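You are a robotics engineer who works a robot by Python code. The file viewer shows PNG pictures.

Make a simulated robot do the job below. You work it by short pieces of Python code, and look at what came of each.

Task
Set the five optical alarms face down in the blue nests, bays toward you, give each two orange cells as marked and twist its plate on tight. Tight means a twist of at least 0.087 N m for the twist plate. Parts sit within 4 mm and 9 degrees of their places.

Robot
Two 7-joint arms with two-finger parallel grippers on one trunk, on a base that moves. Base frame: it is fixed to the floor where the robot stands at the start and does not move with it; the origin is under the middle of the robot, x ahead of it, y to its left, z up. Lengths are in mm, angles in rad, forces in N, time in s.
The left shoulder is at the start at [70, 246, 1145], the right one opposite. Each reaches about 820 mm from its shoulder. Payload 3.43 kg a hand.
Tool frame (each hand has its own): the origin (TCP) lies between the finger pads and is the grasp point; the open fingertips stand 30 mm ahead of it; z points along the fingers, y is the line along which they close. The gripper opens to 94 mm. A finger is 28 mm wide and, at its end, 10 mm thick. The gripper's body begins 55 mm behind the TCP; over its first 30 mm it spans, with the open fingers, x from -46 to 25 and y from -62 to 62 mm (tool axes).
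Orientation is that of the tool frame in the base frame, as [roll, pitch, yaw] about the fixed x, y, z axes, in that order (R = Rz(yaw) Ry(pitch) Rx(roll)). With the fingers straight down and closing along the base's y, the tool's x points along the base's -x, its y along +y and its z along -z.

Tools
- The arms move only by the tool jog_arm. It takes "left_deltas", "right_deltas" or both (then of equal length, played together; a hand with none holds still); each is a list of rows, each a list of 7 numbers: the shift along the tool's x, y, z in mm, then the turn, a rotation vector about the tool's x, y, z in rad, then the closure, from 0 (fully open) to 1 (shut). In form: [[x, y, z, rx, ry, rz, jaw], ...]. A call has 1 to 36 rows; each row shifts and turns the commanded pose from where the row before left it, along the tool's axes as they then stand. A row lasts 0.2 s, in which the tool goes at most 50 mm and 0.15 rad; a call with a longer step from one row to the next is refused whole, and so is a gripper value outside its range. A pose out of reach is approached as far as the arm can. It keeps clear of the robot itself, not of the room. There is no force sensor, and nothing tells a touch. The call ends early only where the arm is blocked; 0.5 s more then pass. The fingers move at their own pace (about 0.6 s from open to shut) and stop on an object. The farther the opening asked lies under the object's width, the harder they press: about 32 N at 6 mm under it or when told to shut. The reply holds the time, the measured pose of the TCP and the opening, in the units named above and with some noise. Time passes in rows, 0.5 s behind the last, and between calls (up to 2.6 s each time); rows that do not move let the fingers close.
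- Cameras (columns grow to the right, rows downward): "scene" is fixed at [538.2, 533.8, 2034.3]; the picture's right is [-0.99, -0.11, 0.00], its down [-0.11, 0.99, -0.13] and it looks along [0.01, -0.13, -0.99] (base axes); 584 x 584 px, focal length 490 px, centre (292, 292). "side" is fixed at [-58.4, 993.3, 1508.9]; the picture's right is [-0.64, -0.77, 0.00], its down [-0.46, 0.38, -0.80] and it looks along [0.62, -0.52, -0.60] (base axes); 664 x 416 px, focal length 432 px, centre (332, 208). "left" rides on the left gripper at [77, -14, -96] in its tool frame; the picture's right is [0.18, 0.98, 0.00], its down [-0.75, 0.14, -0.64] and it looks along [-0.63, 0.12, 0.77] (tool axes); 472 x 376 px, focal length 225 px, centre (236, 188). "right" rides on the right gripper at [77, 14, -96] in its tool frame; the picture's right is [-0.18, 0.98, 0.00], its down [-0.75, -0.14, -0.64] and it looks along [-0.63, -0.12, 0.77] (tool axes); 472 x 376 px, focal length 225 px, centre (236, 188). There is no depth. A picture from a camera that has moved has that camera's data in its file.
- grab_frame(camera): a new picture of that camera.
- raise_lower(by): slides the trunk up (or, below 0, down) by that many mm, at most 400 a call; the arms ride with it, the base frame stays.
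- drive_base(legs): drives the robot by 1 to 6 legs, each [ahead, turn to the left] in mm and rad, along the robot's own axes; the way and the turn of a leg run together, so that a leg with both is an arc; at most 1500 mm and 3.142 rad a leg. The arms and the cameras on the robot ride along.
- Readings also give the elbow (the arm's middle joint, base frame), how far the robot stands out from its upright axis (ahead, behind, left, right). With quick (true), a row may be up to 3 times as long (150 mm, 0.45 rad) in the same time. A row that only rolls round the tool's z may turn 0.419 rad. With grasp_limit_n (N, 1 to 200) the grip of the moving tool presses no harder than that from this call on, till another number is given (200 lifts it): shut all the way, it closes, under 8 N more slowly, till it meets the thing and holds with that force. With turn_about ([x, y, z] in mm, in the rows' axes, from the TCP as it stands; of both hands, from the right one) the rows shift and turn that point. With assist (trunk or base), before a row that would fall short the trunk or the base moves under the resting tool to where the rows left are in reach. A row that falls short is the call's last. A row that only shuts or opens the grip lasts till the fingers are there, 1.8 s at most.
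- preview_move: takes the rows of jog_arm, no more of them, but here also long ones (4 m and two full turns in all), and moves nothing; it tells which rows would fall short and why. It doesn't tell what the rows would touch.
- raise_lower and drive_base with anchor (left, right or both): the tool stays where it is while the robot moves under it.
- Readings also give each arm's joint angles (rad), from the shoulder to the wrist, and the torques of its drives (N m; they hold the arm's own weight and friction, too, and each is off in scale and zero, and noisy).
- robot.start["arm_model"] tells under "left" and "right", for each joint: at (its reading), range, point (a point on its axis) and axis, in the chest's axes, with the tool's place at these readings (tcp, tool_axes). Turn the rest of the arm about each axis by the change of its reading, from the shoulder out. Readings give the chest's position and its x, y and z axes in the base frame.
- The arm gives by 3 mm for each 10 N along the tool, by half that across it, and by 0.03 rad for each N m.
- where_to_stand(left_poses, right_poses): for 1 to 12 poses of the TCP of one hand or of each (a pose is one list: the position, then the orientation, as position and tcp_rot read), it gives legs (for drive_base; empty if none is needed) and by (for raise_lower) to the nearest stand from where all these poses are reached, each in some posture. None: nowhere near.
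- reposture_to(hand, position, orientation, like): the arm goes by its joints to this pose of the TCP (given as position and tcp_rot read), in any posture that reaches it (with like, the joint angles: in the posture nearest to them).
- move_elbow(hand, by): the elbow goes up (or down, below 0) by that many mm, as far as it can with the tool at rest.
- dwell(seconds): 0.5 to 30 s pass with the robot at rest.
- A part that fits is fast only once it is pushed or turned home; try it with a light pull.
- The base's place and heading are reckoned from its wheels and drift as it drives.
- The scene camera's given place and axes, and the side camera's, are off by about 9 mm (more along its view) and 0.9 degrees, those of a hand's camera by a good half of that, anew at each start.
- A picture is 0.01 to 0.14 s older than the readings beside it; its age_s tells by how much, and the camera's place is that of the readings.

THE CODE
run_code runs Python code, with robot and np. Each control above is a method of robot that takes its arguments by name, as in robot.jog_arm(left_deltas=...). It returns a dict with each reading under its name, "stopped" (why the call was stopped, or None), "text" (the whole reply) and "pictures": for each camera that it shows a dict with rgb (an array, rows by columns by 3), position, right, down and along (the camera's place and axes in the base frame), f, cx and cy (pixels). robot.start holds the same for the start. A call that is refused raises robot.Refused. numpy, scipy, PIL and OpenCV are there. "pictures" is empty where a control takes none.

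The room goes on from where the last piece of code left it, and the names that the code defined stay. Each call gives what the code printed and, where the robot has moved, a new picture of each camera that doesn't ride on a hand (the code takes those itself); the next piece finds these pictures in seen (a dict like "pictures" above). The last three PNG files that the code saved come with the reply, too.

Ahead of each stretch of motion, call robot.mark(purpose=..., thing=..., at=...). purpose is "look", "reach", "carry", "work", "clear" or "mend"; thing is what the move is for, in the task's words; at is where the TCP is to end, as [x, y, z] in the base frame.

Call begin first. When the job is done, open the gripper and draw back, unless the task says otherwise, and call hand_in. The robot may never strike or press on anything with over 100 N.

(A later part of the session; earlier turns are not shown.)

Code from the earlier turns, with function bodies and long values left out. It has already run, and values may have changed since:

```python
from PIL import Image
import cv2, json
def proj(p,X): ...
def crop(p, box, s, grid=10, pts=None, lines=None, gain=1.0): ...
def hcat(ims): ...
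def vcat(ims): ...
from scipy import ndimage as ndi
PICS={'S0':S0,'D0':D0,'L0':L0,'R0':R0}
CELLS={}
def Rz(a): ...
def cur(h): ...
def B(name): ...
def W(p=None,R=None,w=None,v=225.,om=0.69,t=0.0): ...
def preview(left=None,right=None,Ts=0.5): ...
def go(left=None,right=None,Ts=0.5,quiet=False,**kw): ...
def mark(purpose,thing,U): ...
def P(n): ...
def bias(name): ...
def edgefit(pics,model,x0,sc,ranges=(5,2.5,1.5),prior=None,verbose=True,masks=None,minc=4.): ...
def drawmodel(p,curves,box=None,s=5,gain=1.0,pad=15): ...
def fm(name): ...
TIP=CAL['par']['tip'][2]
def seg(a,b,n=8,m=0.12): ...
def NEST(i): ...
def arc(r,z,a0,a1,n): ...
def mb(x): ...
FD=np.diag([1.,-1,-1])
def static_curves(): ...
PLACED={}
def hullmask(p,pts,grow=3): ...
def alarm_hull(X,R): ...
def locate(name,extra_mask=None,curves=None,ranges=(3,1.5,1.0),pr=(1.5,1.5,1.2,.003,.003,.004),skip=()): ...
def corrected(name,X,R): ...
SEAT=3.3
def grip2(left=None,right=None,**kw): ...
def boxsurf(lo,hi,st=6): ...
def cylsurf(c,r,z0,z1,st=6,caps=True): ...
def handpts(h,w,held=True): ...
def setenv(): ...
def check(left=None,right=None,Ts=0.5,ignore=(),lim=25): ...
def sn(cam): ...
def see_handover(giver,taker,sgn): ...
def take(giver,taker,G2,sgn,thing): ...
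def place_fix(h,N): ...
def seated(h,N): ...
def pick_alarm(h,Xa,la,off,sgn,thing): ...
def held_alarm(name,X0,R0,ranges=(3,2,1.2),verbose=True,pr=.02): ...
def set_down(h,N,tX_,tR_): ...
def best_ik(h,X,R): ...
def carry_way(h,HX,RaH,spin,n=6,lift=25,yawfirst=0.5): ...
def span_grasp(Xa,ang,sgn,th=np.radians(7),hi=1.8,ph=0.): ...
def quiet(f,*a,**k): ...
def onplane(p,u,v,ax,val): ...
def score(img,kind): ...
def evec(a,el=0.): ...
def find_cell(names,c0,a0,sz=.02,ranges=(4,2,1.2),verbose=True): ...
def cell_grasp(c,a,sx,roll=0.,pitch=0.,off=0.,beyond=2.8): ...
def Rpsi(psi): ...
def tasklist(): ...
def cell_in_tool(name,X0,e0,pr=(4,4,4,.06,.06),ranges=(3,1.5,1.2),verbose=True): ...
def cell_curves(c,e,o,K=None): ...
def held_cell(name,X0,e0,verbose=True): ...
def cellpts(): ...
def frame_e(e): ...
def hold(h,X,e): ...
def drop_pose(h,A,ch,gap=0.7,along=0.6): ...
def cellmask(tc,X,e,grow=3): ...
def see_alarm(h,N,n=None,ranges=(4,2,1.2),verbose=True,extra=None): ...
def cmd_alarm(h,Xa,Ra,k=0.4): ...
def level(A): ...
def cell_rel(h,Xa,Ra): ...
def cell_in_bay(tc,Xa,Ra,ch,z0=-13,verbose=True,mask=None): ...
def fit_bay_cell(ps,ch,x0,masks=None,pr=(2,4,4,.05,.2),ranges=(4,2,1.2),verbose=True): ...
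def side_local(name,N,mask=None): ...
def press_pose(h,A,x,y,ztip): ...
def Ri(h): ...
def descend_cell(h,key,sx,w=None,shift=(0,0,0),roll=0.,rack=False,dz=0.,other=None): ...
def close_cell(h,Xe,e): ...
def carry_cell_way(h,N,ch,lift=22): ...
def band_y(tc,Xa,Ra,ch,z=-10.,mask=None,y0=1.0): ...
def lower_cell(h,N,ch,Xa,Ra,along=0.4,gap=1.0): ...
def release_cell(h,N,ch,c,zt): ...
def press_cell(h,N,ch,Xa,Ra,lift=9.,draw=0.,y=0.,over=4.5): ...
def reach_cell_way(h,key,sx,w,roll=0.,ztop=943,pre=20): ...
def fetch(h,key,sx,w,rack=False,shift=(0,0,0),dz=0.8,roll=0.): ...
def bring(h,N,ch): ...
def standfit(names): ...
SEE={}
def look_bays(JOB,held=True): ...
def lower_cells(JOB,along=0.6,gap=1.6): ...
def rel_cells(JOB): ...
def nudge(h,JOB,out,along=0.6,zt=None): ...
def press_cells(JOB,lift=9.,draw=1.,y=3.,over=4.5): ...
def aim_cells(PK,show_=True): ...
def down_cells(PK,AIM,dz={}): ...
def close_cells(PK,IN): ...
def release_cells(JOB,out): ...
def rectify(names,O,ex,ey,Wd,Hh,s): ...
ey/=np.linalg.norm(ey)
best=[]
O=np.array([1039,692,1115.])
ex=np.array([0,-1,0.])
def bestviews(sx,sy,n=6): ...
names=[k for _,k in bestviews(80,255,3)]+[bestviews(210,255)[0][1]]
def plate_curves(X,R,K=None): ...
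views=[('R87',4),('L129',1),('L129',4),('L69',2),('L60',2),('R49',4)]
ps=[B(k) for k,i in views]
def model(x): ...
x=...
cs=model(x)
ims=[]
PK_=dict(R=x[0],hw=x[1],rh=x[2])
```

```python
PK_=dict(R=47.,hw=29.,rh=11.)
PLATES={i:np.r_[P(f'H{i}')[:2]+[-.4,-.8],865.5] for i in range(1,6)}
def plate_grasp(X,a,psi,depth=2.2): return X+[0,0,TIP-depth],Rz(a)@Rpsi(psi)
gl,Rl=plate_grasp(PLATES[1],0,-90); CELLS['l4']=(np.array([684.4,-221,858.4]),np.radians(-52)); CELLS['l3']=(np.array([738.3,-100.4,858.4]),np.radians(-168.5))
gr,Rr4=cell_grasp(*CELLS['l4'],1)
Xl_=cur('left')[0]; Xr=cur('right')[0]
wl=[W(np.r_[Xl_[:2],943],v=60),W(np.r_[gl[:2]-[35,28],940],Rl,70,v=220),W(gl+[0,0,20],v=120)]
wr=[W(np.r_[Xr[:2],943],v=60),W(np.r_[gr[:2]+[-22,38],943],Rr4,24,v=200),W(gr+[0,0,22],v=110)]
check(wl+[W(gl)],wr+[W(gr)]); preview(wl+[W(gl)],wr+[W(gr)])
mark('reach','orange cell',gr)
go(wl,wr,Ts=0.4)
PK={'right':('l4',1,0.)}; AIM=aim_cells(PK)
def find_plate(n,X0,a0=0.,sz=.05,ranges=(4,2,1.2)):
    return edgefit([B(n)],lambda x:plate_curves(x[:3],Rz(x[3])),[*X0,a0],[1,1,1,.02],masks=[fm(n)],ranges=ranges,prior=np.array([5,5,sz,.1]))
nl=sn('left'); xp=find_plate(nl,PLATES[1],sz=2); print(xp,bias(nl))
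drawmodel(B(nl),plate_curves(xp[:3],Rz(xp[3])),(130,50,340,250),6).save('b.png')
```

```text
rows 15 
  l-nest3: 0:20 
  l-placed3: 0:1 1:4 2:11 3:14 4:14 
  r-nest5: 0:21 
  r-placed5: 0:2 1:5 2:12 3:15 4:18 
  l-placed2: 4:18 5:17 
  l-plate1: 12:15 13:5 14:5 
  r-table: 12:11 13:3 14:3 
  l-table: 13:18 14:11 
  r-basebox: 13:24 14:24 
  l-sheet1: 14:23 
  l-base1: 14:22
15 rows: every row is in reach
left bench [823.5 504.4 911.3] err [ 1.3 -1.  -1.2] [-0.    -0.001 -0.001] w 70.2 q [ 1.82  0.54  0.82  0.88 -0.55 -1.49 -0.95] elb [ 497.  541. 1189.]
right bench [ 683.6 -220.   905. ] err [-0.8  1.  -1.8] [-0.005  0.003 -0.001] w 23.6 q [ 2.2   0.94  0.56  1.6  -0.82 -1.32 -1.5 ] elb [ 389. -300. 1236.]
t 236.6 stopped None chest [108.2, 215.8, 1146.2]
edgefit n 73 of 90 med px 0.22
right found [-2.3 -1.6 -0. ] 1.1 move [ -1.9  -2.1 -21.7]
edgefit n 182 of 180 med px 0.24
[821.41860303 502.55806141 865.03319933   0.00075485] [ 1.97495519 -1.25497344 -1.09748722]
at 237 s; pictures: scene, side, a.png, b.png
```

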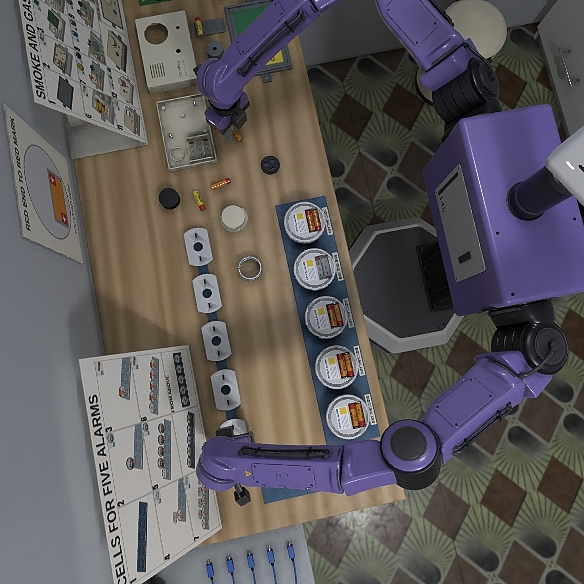

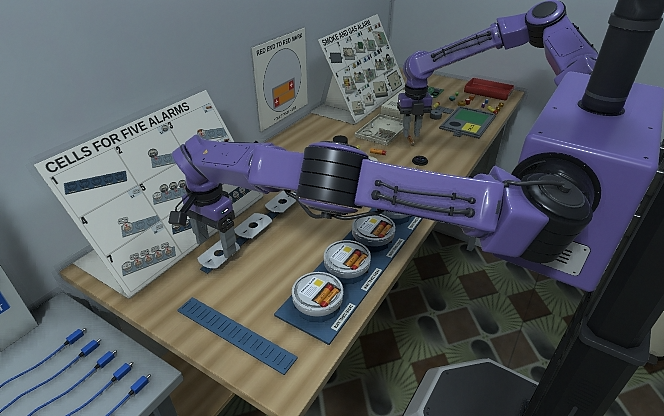

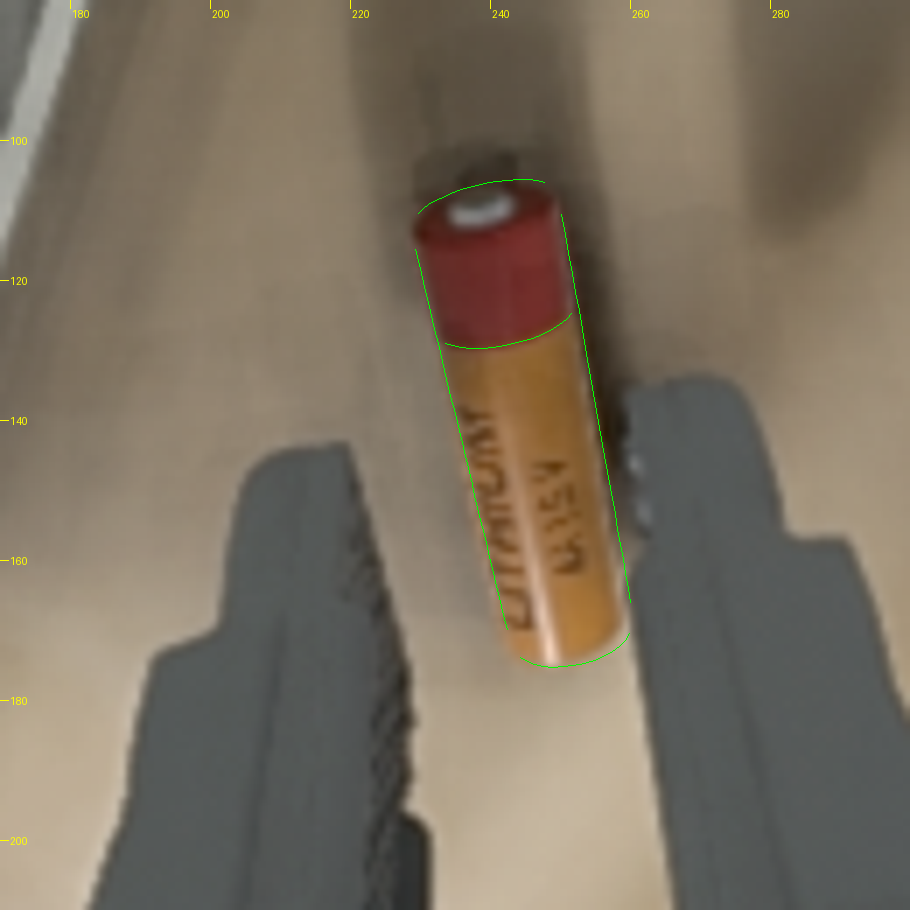

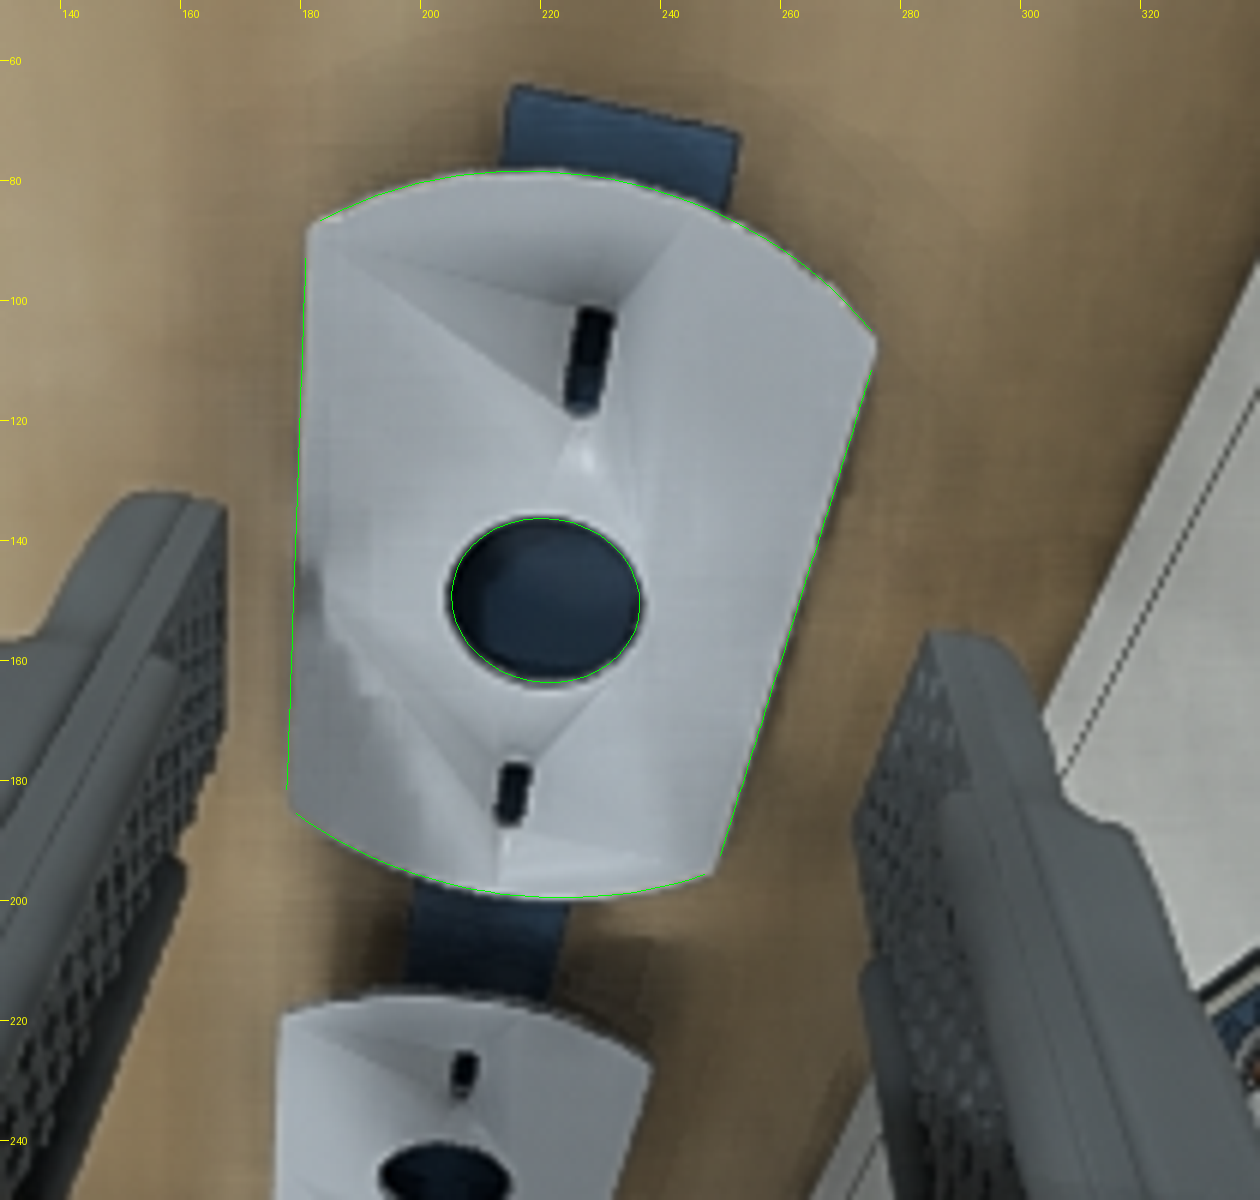

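```python
IN=down_cells(PK,AIM,{'right':0.0})
close_cells(PK,IN)
JOB={'right':(4,'in')}; PLACED[4]=(NEST(4)+[-.5,0,SEAT+1],FD)
dr,wr=carry_cell_way('right',4,'in'); check(right=wr); preview(right=wr)
mark('carry','orange cell',dr[0])
go(right=wr,Ts=0.4)
look_bays(JOB)
```

```text
left bench [823.5 504.3 911.5] err [ 1.3 -1.1 -1. ] [-0.    -0.002 -0.001] w 70.2 q [ 1.82  0.54  0.82  0.88 -0.55 -1.49 -0.95] elb [ 497.  541. 1189.]
right bench [ 684.  -223.7  884.9] err [ 1.5 -0.6 -0.2] [-0.004  0.002  0.   ] w 23.6 q [ 2.15  0.93  0.56  1.58 -0.85 -1.26 -1.54] elb [ 394. -302. 1226.]
t 238.0 stopped None chest [108.1, 215.7, 1146.2]
edgefit n 86 of 90 med px 0.27
right cell in tool [-0.69  0.36 26.98] [1.    0.    0.002]
left bench [823.5 504.3 911.4] err [ 1.3 -1.1 -1.1] [-0.    -0.001 -0.001] w 70.2 q [ 1.82  0.54  0.82  0.88 -0.55 -1.49 -0.95] elb [ 497.  541. 1189.]
right bench [ 684.  -223.9  884.8] err [ 1.5 -0.8 -0.3] [-0.002  0.003  0.   ] w 13.0 q [ 2.15  0.93  0.56  1.58 -0.85 -1.26 -1.54] elb [ 394. -302. 1226.]
t 238.6 stopped None chest [108.1, 215.7, 1146.2]
edgefit n 50 of 50 med px 0.26
right held [-0.78 -0.1  27.03] [ 1.     0.    -0.001]
rows 17 
  r-table: 0:3 1:11 
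  r-placed5: 9:16 10:16 11:16 12:16 13:17 
  r-placed4: 12:17 13:16 14:14 15:11 16:10
17 rows: every row is in reach
left bench [823.4 504.5 911.5] err [ 1.2 -1.  -1. ] [-0.    -0.002 -0.001] w 70.2 q [ 1.82  0.54  0.82  0.88 -0.55 -1.49 -0.95] elb [ 497.  541. 1189.]
right bench [546.3 159.4 940.7] err [-2.3  0.1 -0.2] [-0.003 -0.003  0.004] w 13.0 q [ 2.37  0.09  0.83  1.98 -0.6  -0.97 -0.05] elb [ 447.  -79. 1341.]
t 242.6 stopped None chest [108.0, 215.9, 1146.1]
right slip [-0.07 -0.2   0.08]
edgefit n 161 of 260 med px 0.11
alarm 4 seen off by (its axes) [-1.16  0.99 -0.1 ] [-0.001 -0.002  0.   ]
at 243 s; pictures: scene, side, b.png, a.png
```

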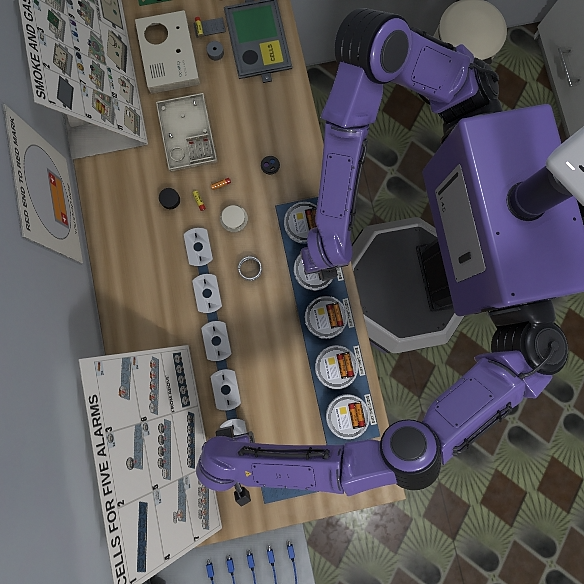

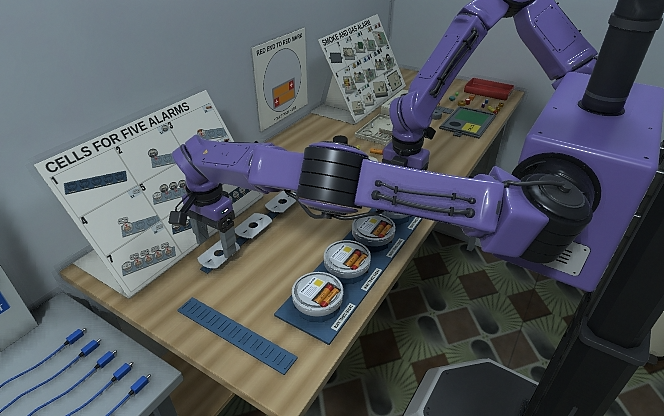

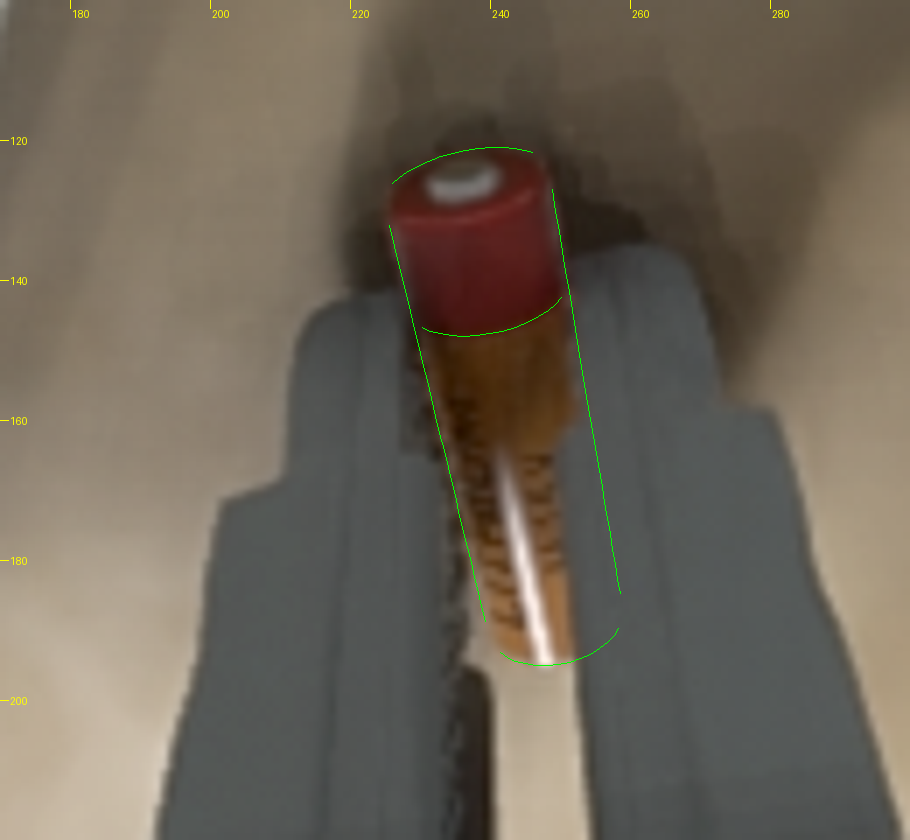

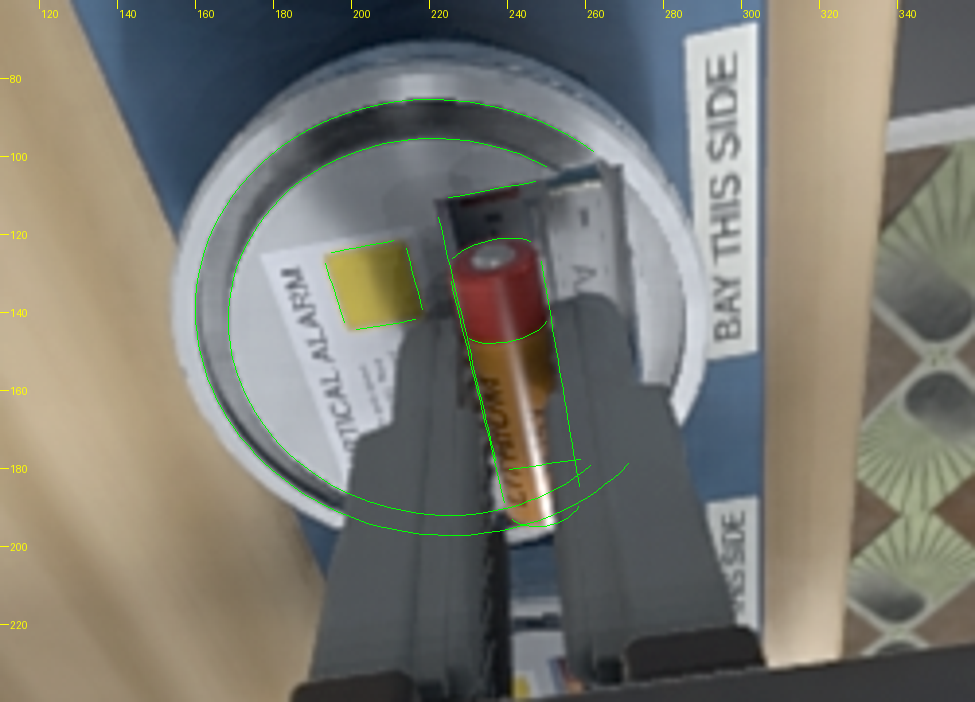

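```python
PLACED[4]=(NEST(4)+[-1.5,-1,SEAT+1],FD)
out=lower_cells(JOB,along=1.3,gap=1.9)
release_cells(JOB,out)
```

```text
left bench [823.6 504.5 911.3] err [ 1.4 -0.9 -1.2] [-0.    -0.001 -0.001] w 70.2 q [ 1.82  0.54  0.82  0.88 -0.55 -1.49 -0.95] elb [ 497.  541. 1189.]
right bench [547.1 157.3 929.3] err [-1.5 -0.2 -0.5] [-0.002 -0.005 -0.001] w 13.0 q [ 2.36  0.07  0.82  1.98 -0.62 -0.94 -0.04] elb [ 453.  -78. 1339.]
t 243.7 stopped None chest [108.1, 216.0, 1146.1]
right across, along, tips [ -0.75   1.19 -20.71] cell z -22.8 [-0.006  1.    -0.   ]
left bench [823.6 504.5 911.3] err [ 1.4 -0.9 -1.2] [-0.    -0.001 -0.001] w 70.2 q [ 1.82  0.54  0.82  0.88 -0.55 -1.49 -0.95] elb [ 497.  541. 1189.]
right bench [547.2 157.4 929. ] err [-1.3 -0.2 -0.8] [-0.002 -0.004 -0.001] w 19.0 q [ 2.36  0.07  0.82  1.98 -0.62 -0.94 -0.04] elb [ 450.  -80. 1338.]
t 244.2 stopped None chest [108.1, 215.9, 1146.1]
edgefit n 178 of 260 med px 0.12
alarm 4 seen off by (its axes) [0.55 0.26 0.11] [-0.002 -0.001 -0.004]
at 244 s; pictures: scene, side, b.png
```

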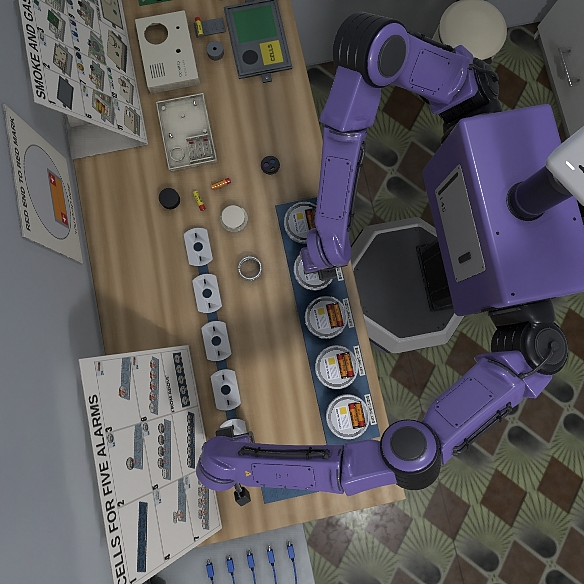

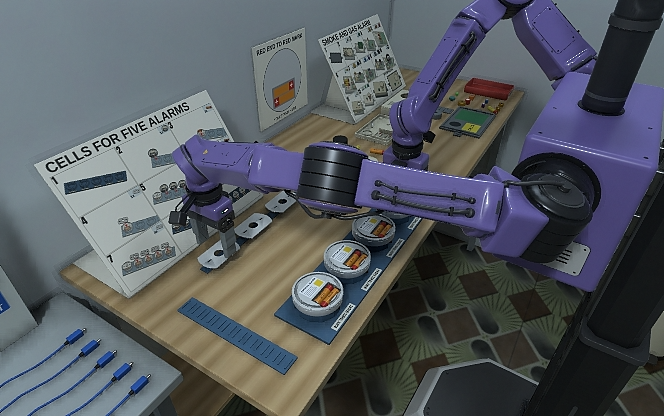

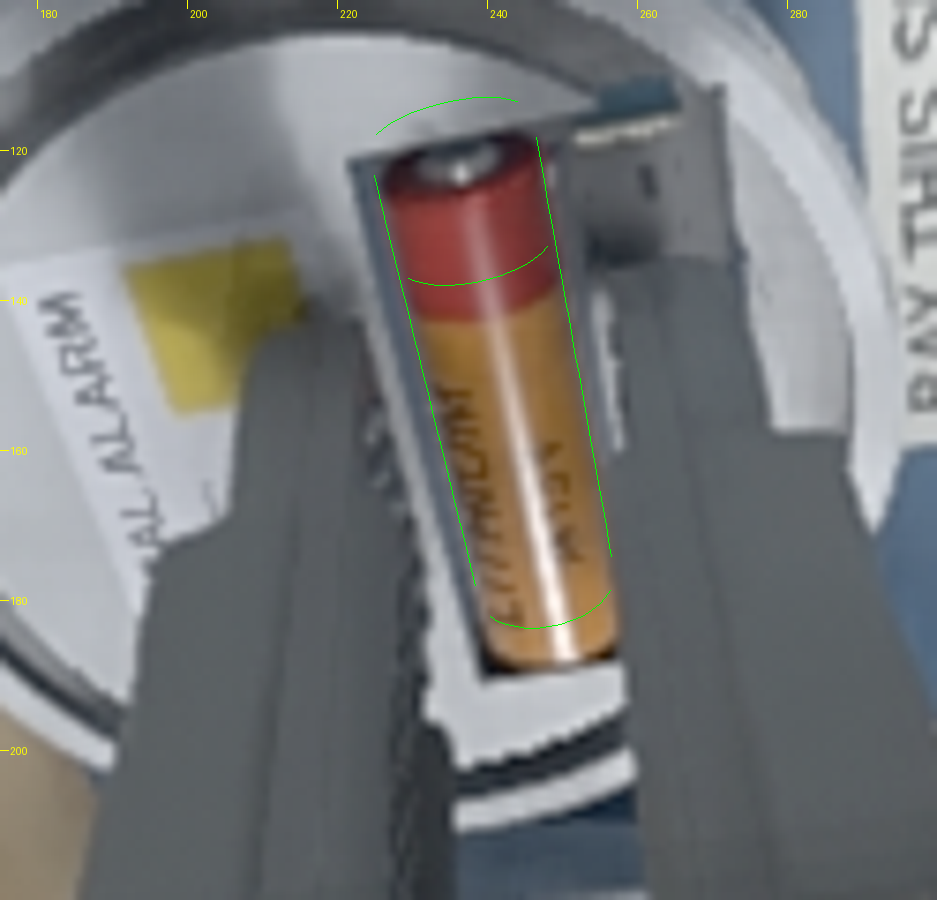

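```python
T=press_cells(JOB,lift=9,draw=1.0,y=1); assert T['right'][2]>-17.8
Image.open('b.png').save('c.png')
gr,Rr3=cell_grasp(*CELLS['l3'],-1); Xr=cur('right')[0]
wr=[W(np.r_[Xr[:2],943],v=60),W(np.r_[gr[:2]+[-24,30],943],Rr3,24,v=200),W(gr+[0,0,22],v=110)]
check(right=wr+[W(gr)]); preview(right=wr+[W(gr)])
```

```text
left bench [823.2 504.7 912.2] err [ 1.  -0.7 -0.3] [-0.    -0.002 -0.001] w 70.2 q [ 1.82  0.54  0.82  0.88 -0.56 -1.49 -0.95] elb [ 503.  540. 1192.]
right bench [544.8 159.7 925.3] err [0.1 0.3 2.3] [-0.001 -0.008 -0.   ] w 0.1 q [ 2.36  0.06  0.81  1.99 -0.63 -0.92 -0.04] elb [ 452.  -75. 1336.]
t 245.9 stopped None chest [106.1, 214.7, 1145.7]
edgefit n 180 of 260 med px 0.12
alarm 4 seen off by (its axes) [ 0.56 -1.43  0.49] [-0.001 -0.002  0.005]
right tips in alarm frame [-16.04   1.58 -16.87]
rows 20 
  r-nest4: 0:20 
  r-placed4: 0:2 1:6 2:13 3:16 4:16 5:16 6:24 
  r-placed5: 4:18 5:15 6:15 7:15 8:15 9:18 
  r-table: 18:11 19:3
20 rows: every row is in reach
at 246 s; pictures: scene, side, b.png, c.png
```

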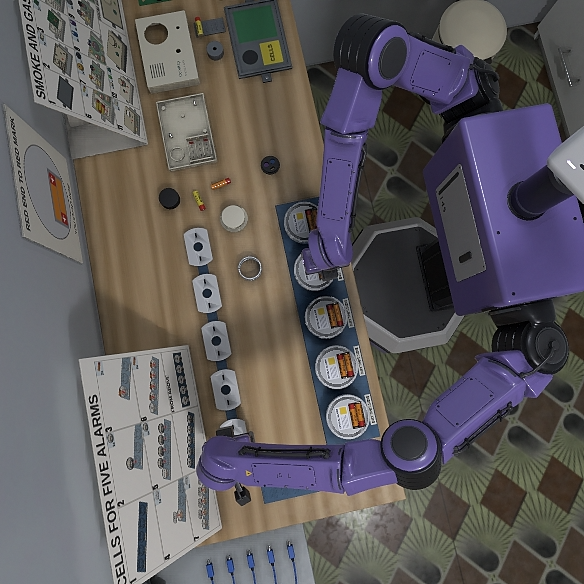

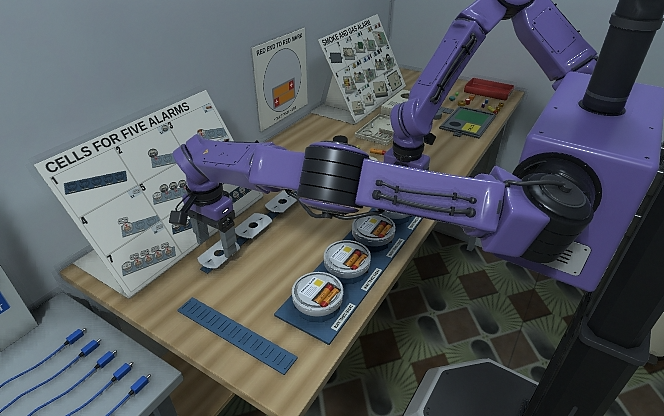

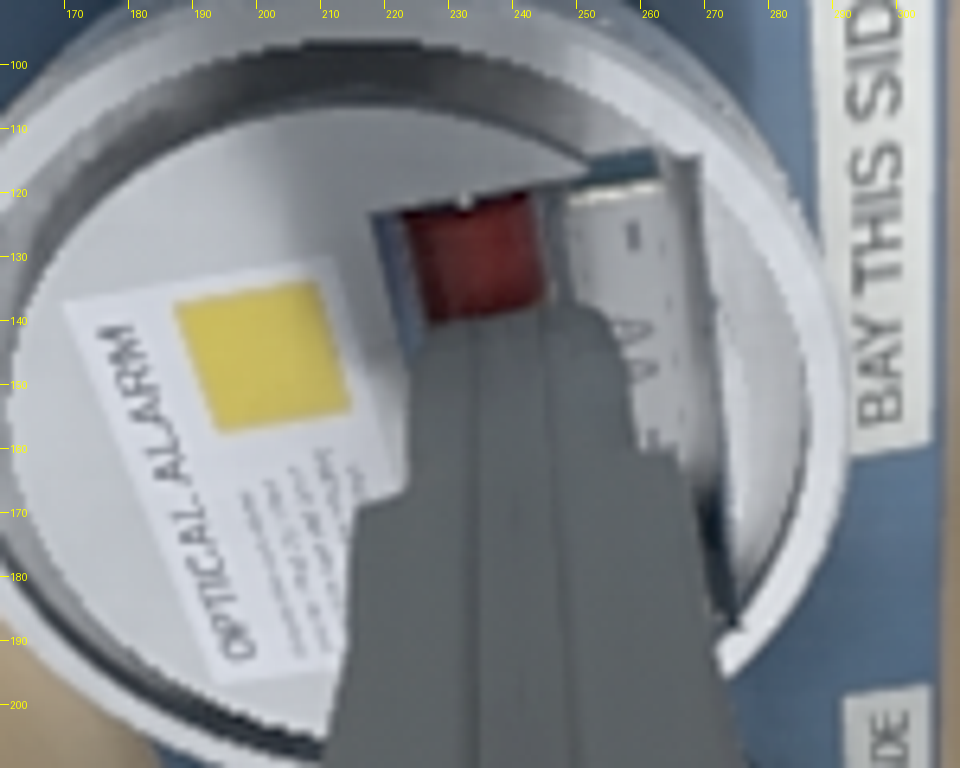

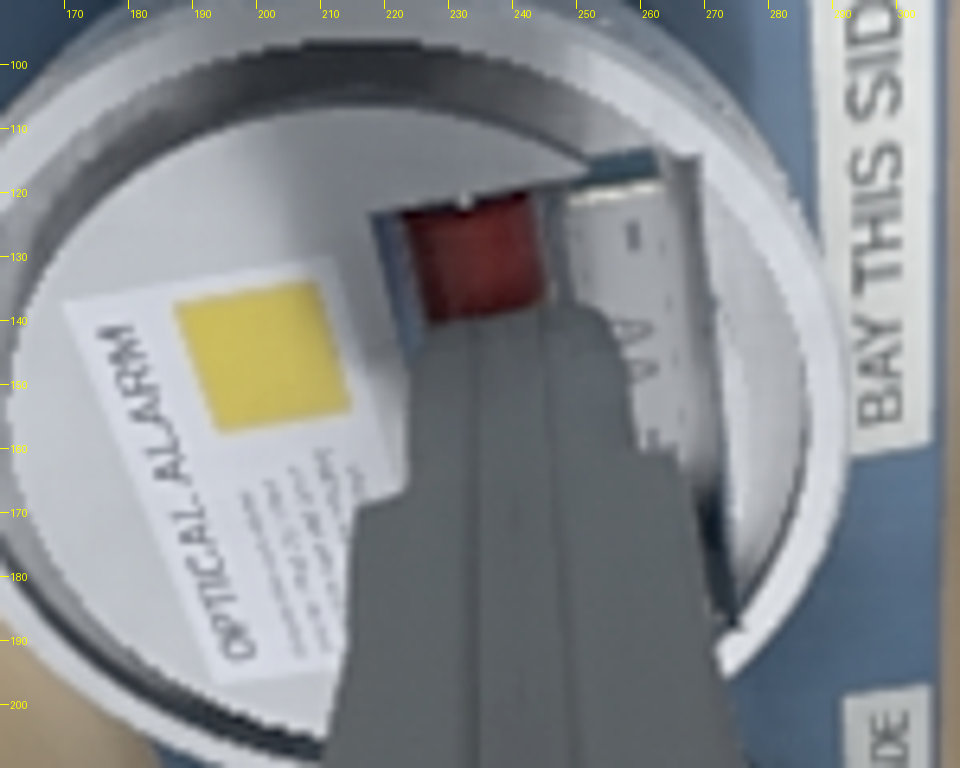

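```python
PLACED[4]=(NEST(4)+[-1.0,0,SEAT+.8],FD)
mark('reach','orange cell',gr)
go(right=wr,Ts=0.4)
PK={'right':('l3',-1,0.)}; AIM=aim_cells(PK)
IN=down_cells(PK,AIM,{'right':0.0})
close_cells(PK,IN)
JOB={'right':(4,'out')}
dr,wr=carry_cell_way('right',4,'out'); check(right=wr); preview(right=wr)
mark('carry','orange cell',dr[0])
go(right=wr,Ts=0.4)
look_bays(JOB)
print('first cell band',band_y(SEE['right'][2],*SEE['right'][:2],'in'))
```

```text
left bench [824.1 506.  911. ] err [ 2.   0.6 -1.5] [-0.    -0.002 -0.001] w 70.2 q [ 1.81  0.55  0.84  0.88 -0.57 -1.5  -0.94] elb [ 501.  544. 1188.]
right bench [ 738.4 -101.7  907.4] err [ 0.1 -1.3  0.6] [ 0.002  0.005 -0.001] w 24.3 q [ 1.87  0.72  0.99  1.43 -0.85 -1.47 -2.34] elb [ 454. -254. 1200.]
t 250.2 stopped None chest [107.6, 216.9, 1146.7]
edgefit n 88 of 90 med px 0.21
right found [ 1.1 -2.4 -0. ] -0.9 move [  1.1  -0.9 -21.7]
left bench [824.1 506.  910.9] err [ 2.   0.6 -1.6] [-0.    -0.001 -0.001] w 70.2 q [ 1.81  0.55  0.84  0.88 -0.57 -1.5  -0.94] elb [ 501.  544. 1188.]
right bench [ 739.2 -101.   885.1] err [-0.2  0.3  0. ] [0.001 0.003 0.008] w 24.3 q [ 1.83  0.71  0.98  1.41 -0.89 -1.42 -2.35] elb [ 460. -250. 1188.]
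t 251.3 stopped None chest [107.6, 217.0, 1146.7]
edgefit n 88 of 90 med px 0.27
right cell in tool [ 0.32  0.53 27.18] [-1.    -0.005  0.004]
left bench [824.1 506.  910.8] err [ 2.   0.6 -1.7] [-0.    -0.001 -0.001] w 70.2 q [ 1.81  0.55  0.84  0.88 -0.57 -1.5  -0.94] elb [ 501.  544. 1188.]
right bench [ 739.4 -100.9  884.8] err [ 0.   0.4 -0.3] [ 0.001  0.003 -0.002] w 13.3 q [ 1.83  0.7   0.98  1.41 -0.88 -1.42 -2.35] elb [ 460. -250. 1188.]
t 251.9 stopped None chest [107.6, 217.0, 1146.7]
edgefit n 40 of 44 med px 0.2
right held [-0.65 -0.04 27.25] [-1.     0.     0.001]
rows 20 
  r-table: 0:2 1:11 
  r-placed5: 9:22 10:16 11:16 12:16 13:16 14:16 15:16 
  r-placed4: 13:17 14:17 15:17 16:16 17:13 18:11 19:9
20 rows: every row is in reach
left bench [824.2 506.2 910.8] err [ 2.   0.8 -1.7] [-0.    -0.001 -0.001] w 70.2 q [ 1.81  0.55  0.84  0.88 -0.57 -1.5  -0.94] elb [ 504.  542. 1186.]
right bench [532.7 159.3 938.6] err [-0.1 -1.3 -2.1] [-0.    -0.003  0.004] w 13.3 q [ 2.39  0.09  0.85  2.03 -0.61 -0.96 -0.01] elb [ 444.  -86. 1343.]
t 256.3 stopped None chest [107.3, 216.1, 1145.5]
right slip [-0.08 -0.05 -0.  ]
edgefit n 187 of 260 med px 0.12
alarm 4 seen off by (its axes) [-0.63  0.24 -0.15] [-0.    -0.001  0.008]
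first cell band 1.51
at 256 s; pictures: scene, side, b.png, a.png
```

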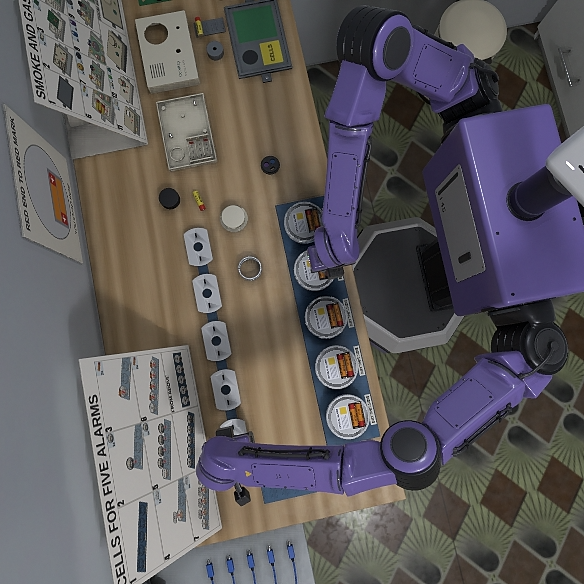

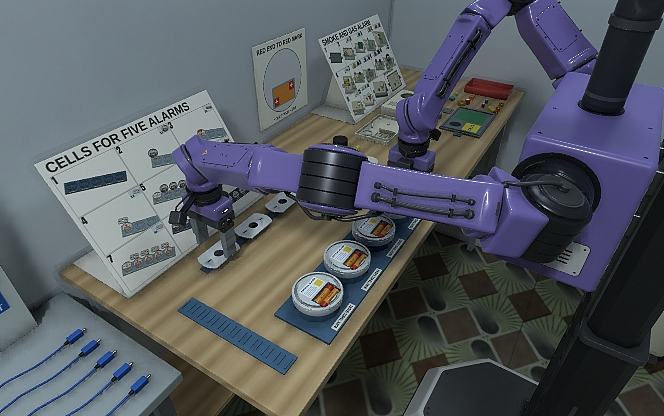

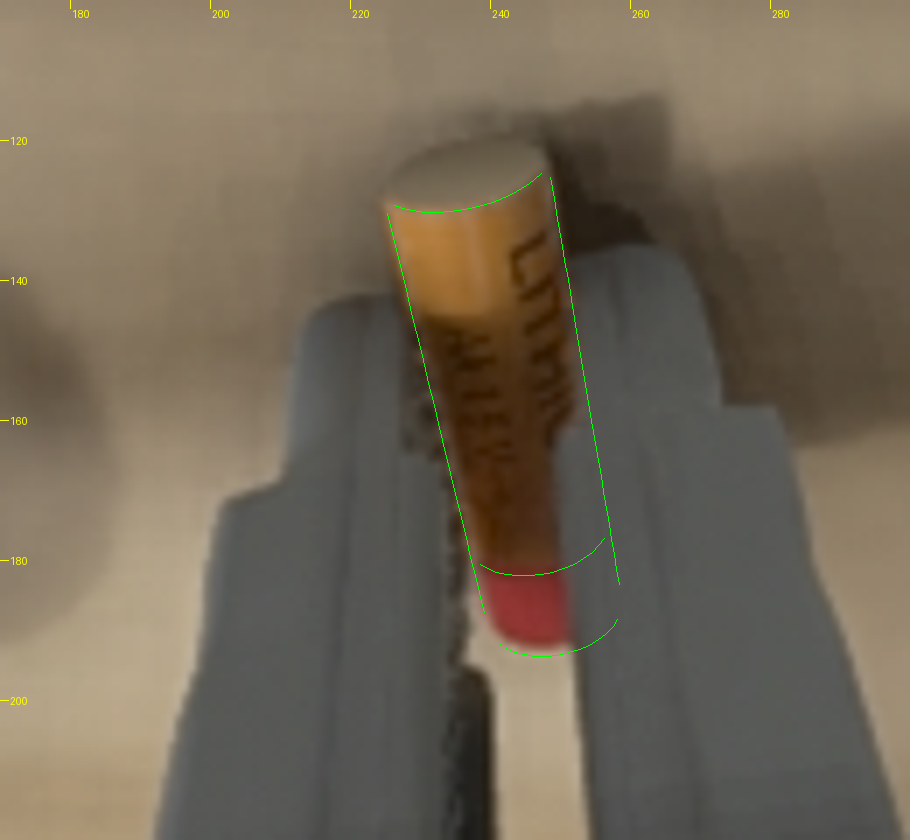

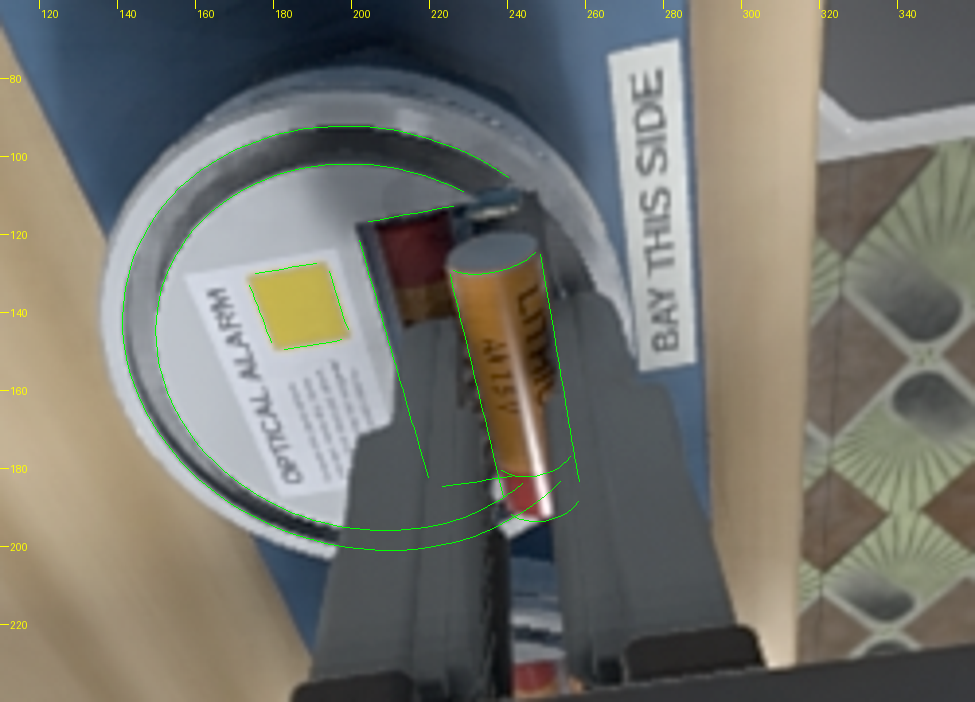

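```python
out=lower_cells(JOB,along=1.3,gap=2.2)
release_cells(JOB,out)
```

```text
left bench [824.1 506.1 910.8] err [ 2.   0.7 -1.7] [-0.    -0.001 -0.001] w 70.2 q [ 1.81  0.55  0.84  0.88 -0.57 -1.5  -0.94] elb [ 504.  546. 1188.]
right bench [531.7 162.5 928.3] err [-0.4  0.2 -1.6] [-0.001 -0.002  0.001] w 13.3 q [ 2.37  0.06  0.83  2.02 -0.63 -0.92  0.  ] elb [ 447.  -75. 1341.]
t 257.5 stopped None chest [107.3, 216.0, 1145.5]
right across, along, tips [ -0.68   1.72 -19.26] cell z -21.2 [ 0.003 -1.     0.001]
left bench [824.  506.2 910.9] err [ 1.9  0.7 -1.6] [-0.    -0.001 -0.001] w 70.2 q [ 1.81  0.55  0.84  0.88 -0.57 -1.5  -0.94] elb [ 503.  543. 1185.]
right bench [531.8 162.9 928. ] err [-0.3  0.6 -1.9] [-0.001 -0.002  0.001] w 19.0 q [ 2.37  0.06  0.83  2.02 -0.63 -0.92  0.  ] elb [ 447.  -75. 1341.]
t 258.1 stopped None chest [107.3, 216.0, 1145.5]
edgefit n 196 of 260 med px 0.11
alarm 4 seen off by (its axes) [-0.47 -0.41 -0.18] [ 0.    -0.     0.007]
at 258 s; pictures: scene, side, b.png
```

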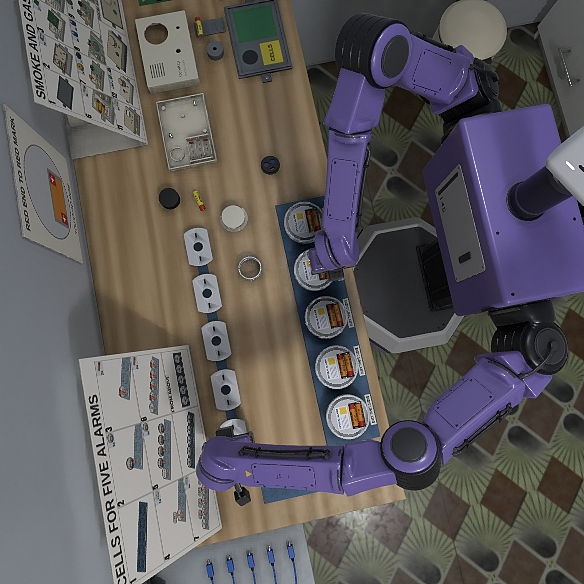

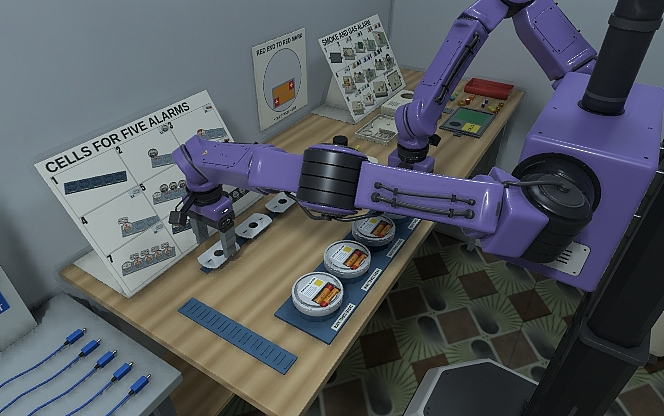

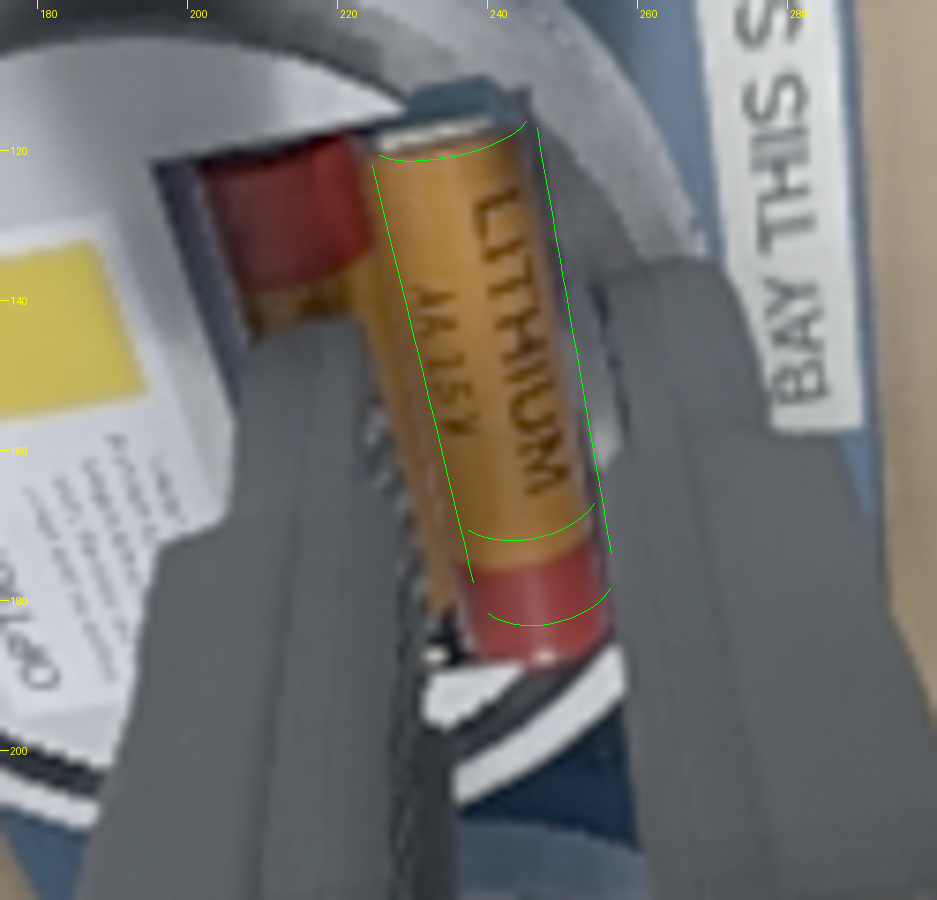

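```python
T=press_cells(JOB,lift=9,draw=1.0,y=3); assert T['right'][2]>-17.8
nl=sn('left'); p=B(nl)
def model(x): return plate_curves(x[:3],Rz(x[3]),dict(R=x[4],hw=29,rh=x[5]))
x=edgefit([p],model,[*xp,47,11],[1,1,1,.02,1,1],masks=[fm(nl)],ranges=(3,1.5,1.2)); print(np.round(x,2))
X2=np.r_[x[0],x[1]-115.05,x[2]]
ls=[proj(p,c[0]) for c in plate_curves(X2,np.eye(3))]+[(proj(p,c[0]),(255,0,0)) for c in plate_curves(X2-[0,0,3],np.eye(3))[2:3]]
hcat([crop(p,(170,205,245,245),13,10,gain=1.6),crop(p,(170,205,245,245),13,10,gain=1.6,lines=ls)]).save('a.png')
q=proj(p,X2+np.array([[0,47,-t] for t in np.arange(-3,8,.5)])); print(np.round(ndi.map_coordinates(score(p['rgb'],'white'),[q[:,1]-.5,q[:,0]-.5],order=1)))
```

```text
left bench [822.6 504.6 910.6] err [ 0.5 -0.8 -1.9] [-0.    -0.002 -0.001] w 70.2 q [ 1.81  0.55  0.84  0.88 -0.57 -1.5  -0.94] elb [ 502.  546. 1188.]
right bench [535.5 161.7 926.2] err [-1.2 -1.4  2.1] [ 0.002 -0.004 -0.003] w 0.0 q [ 2.36  0.06  0.83  2.01 -0.64 -0.92 -0.01] elb [ 449.  -73. 1338.]
t 260.0 stopped None chest [107.5, 217.0, 1146.2]
edgefit n 198 of 260 med px 0.09
alarm 4 seen off by (its axes) [ 0.05 -0.05 -0.32] [ 0.001 -0.001  0.008]
right tips in alarm frame [-25.09  -1.59 -16.99]
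edgefit n 180 of 180 med px 0.12
[821.27 501.17 863.16   0.    47.58  11.51]
[128. 131. 133. 111.  78.  51.  43.  34.  28.  23.  20.  20.  20.  20.  19.  19.  19.  18.  18.  19.  19.  19.]
at 260 s; pictures: scene, side, b.png, a.png
```

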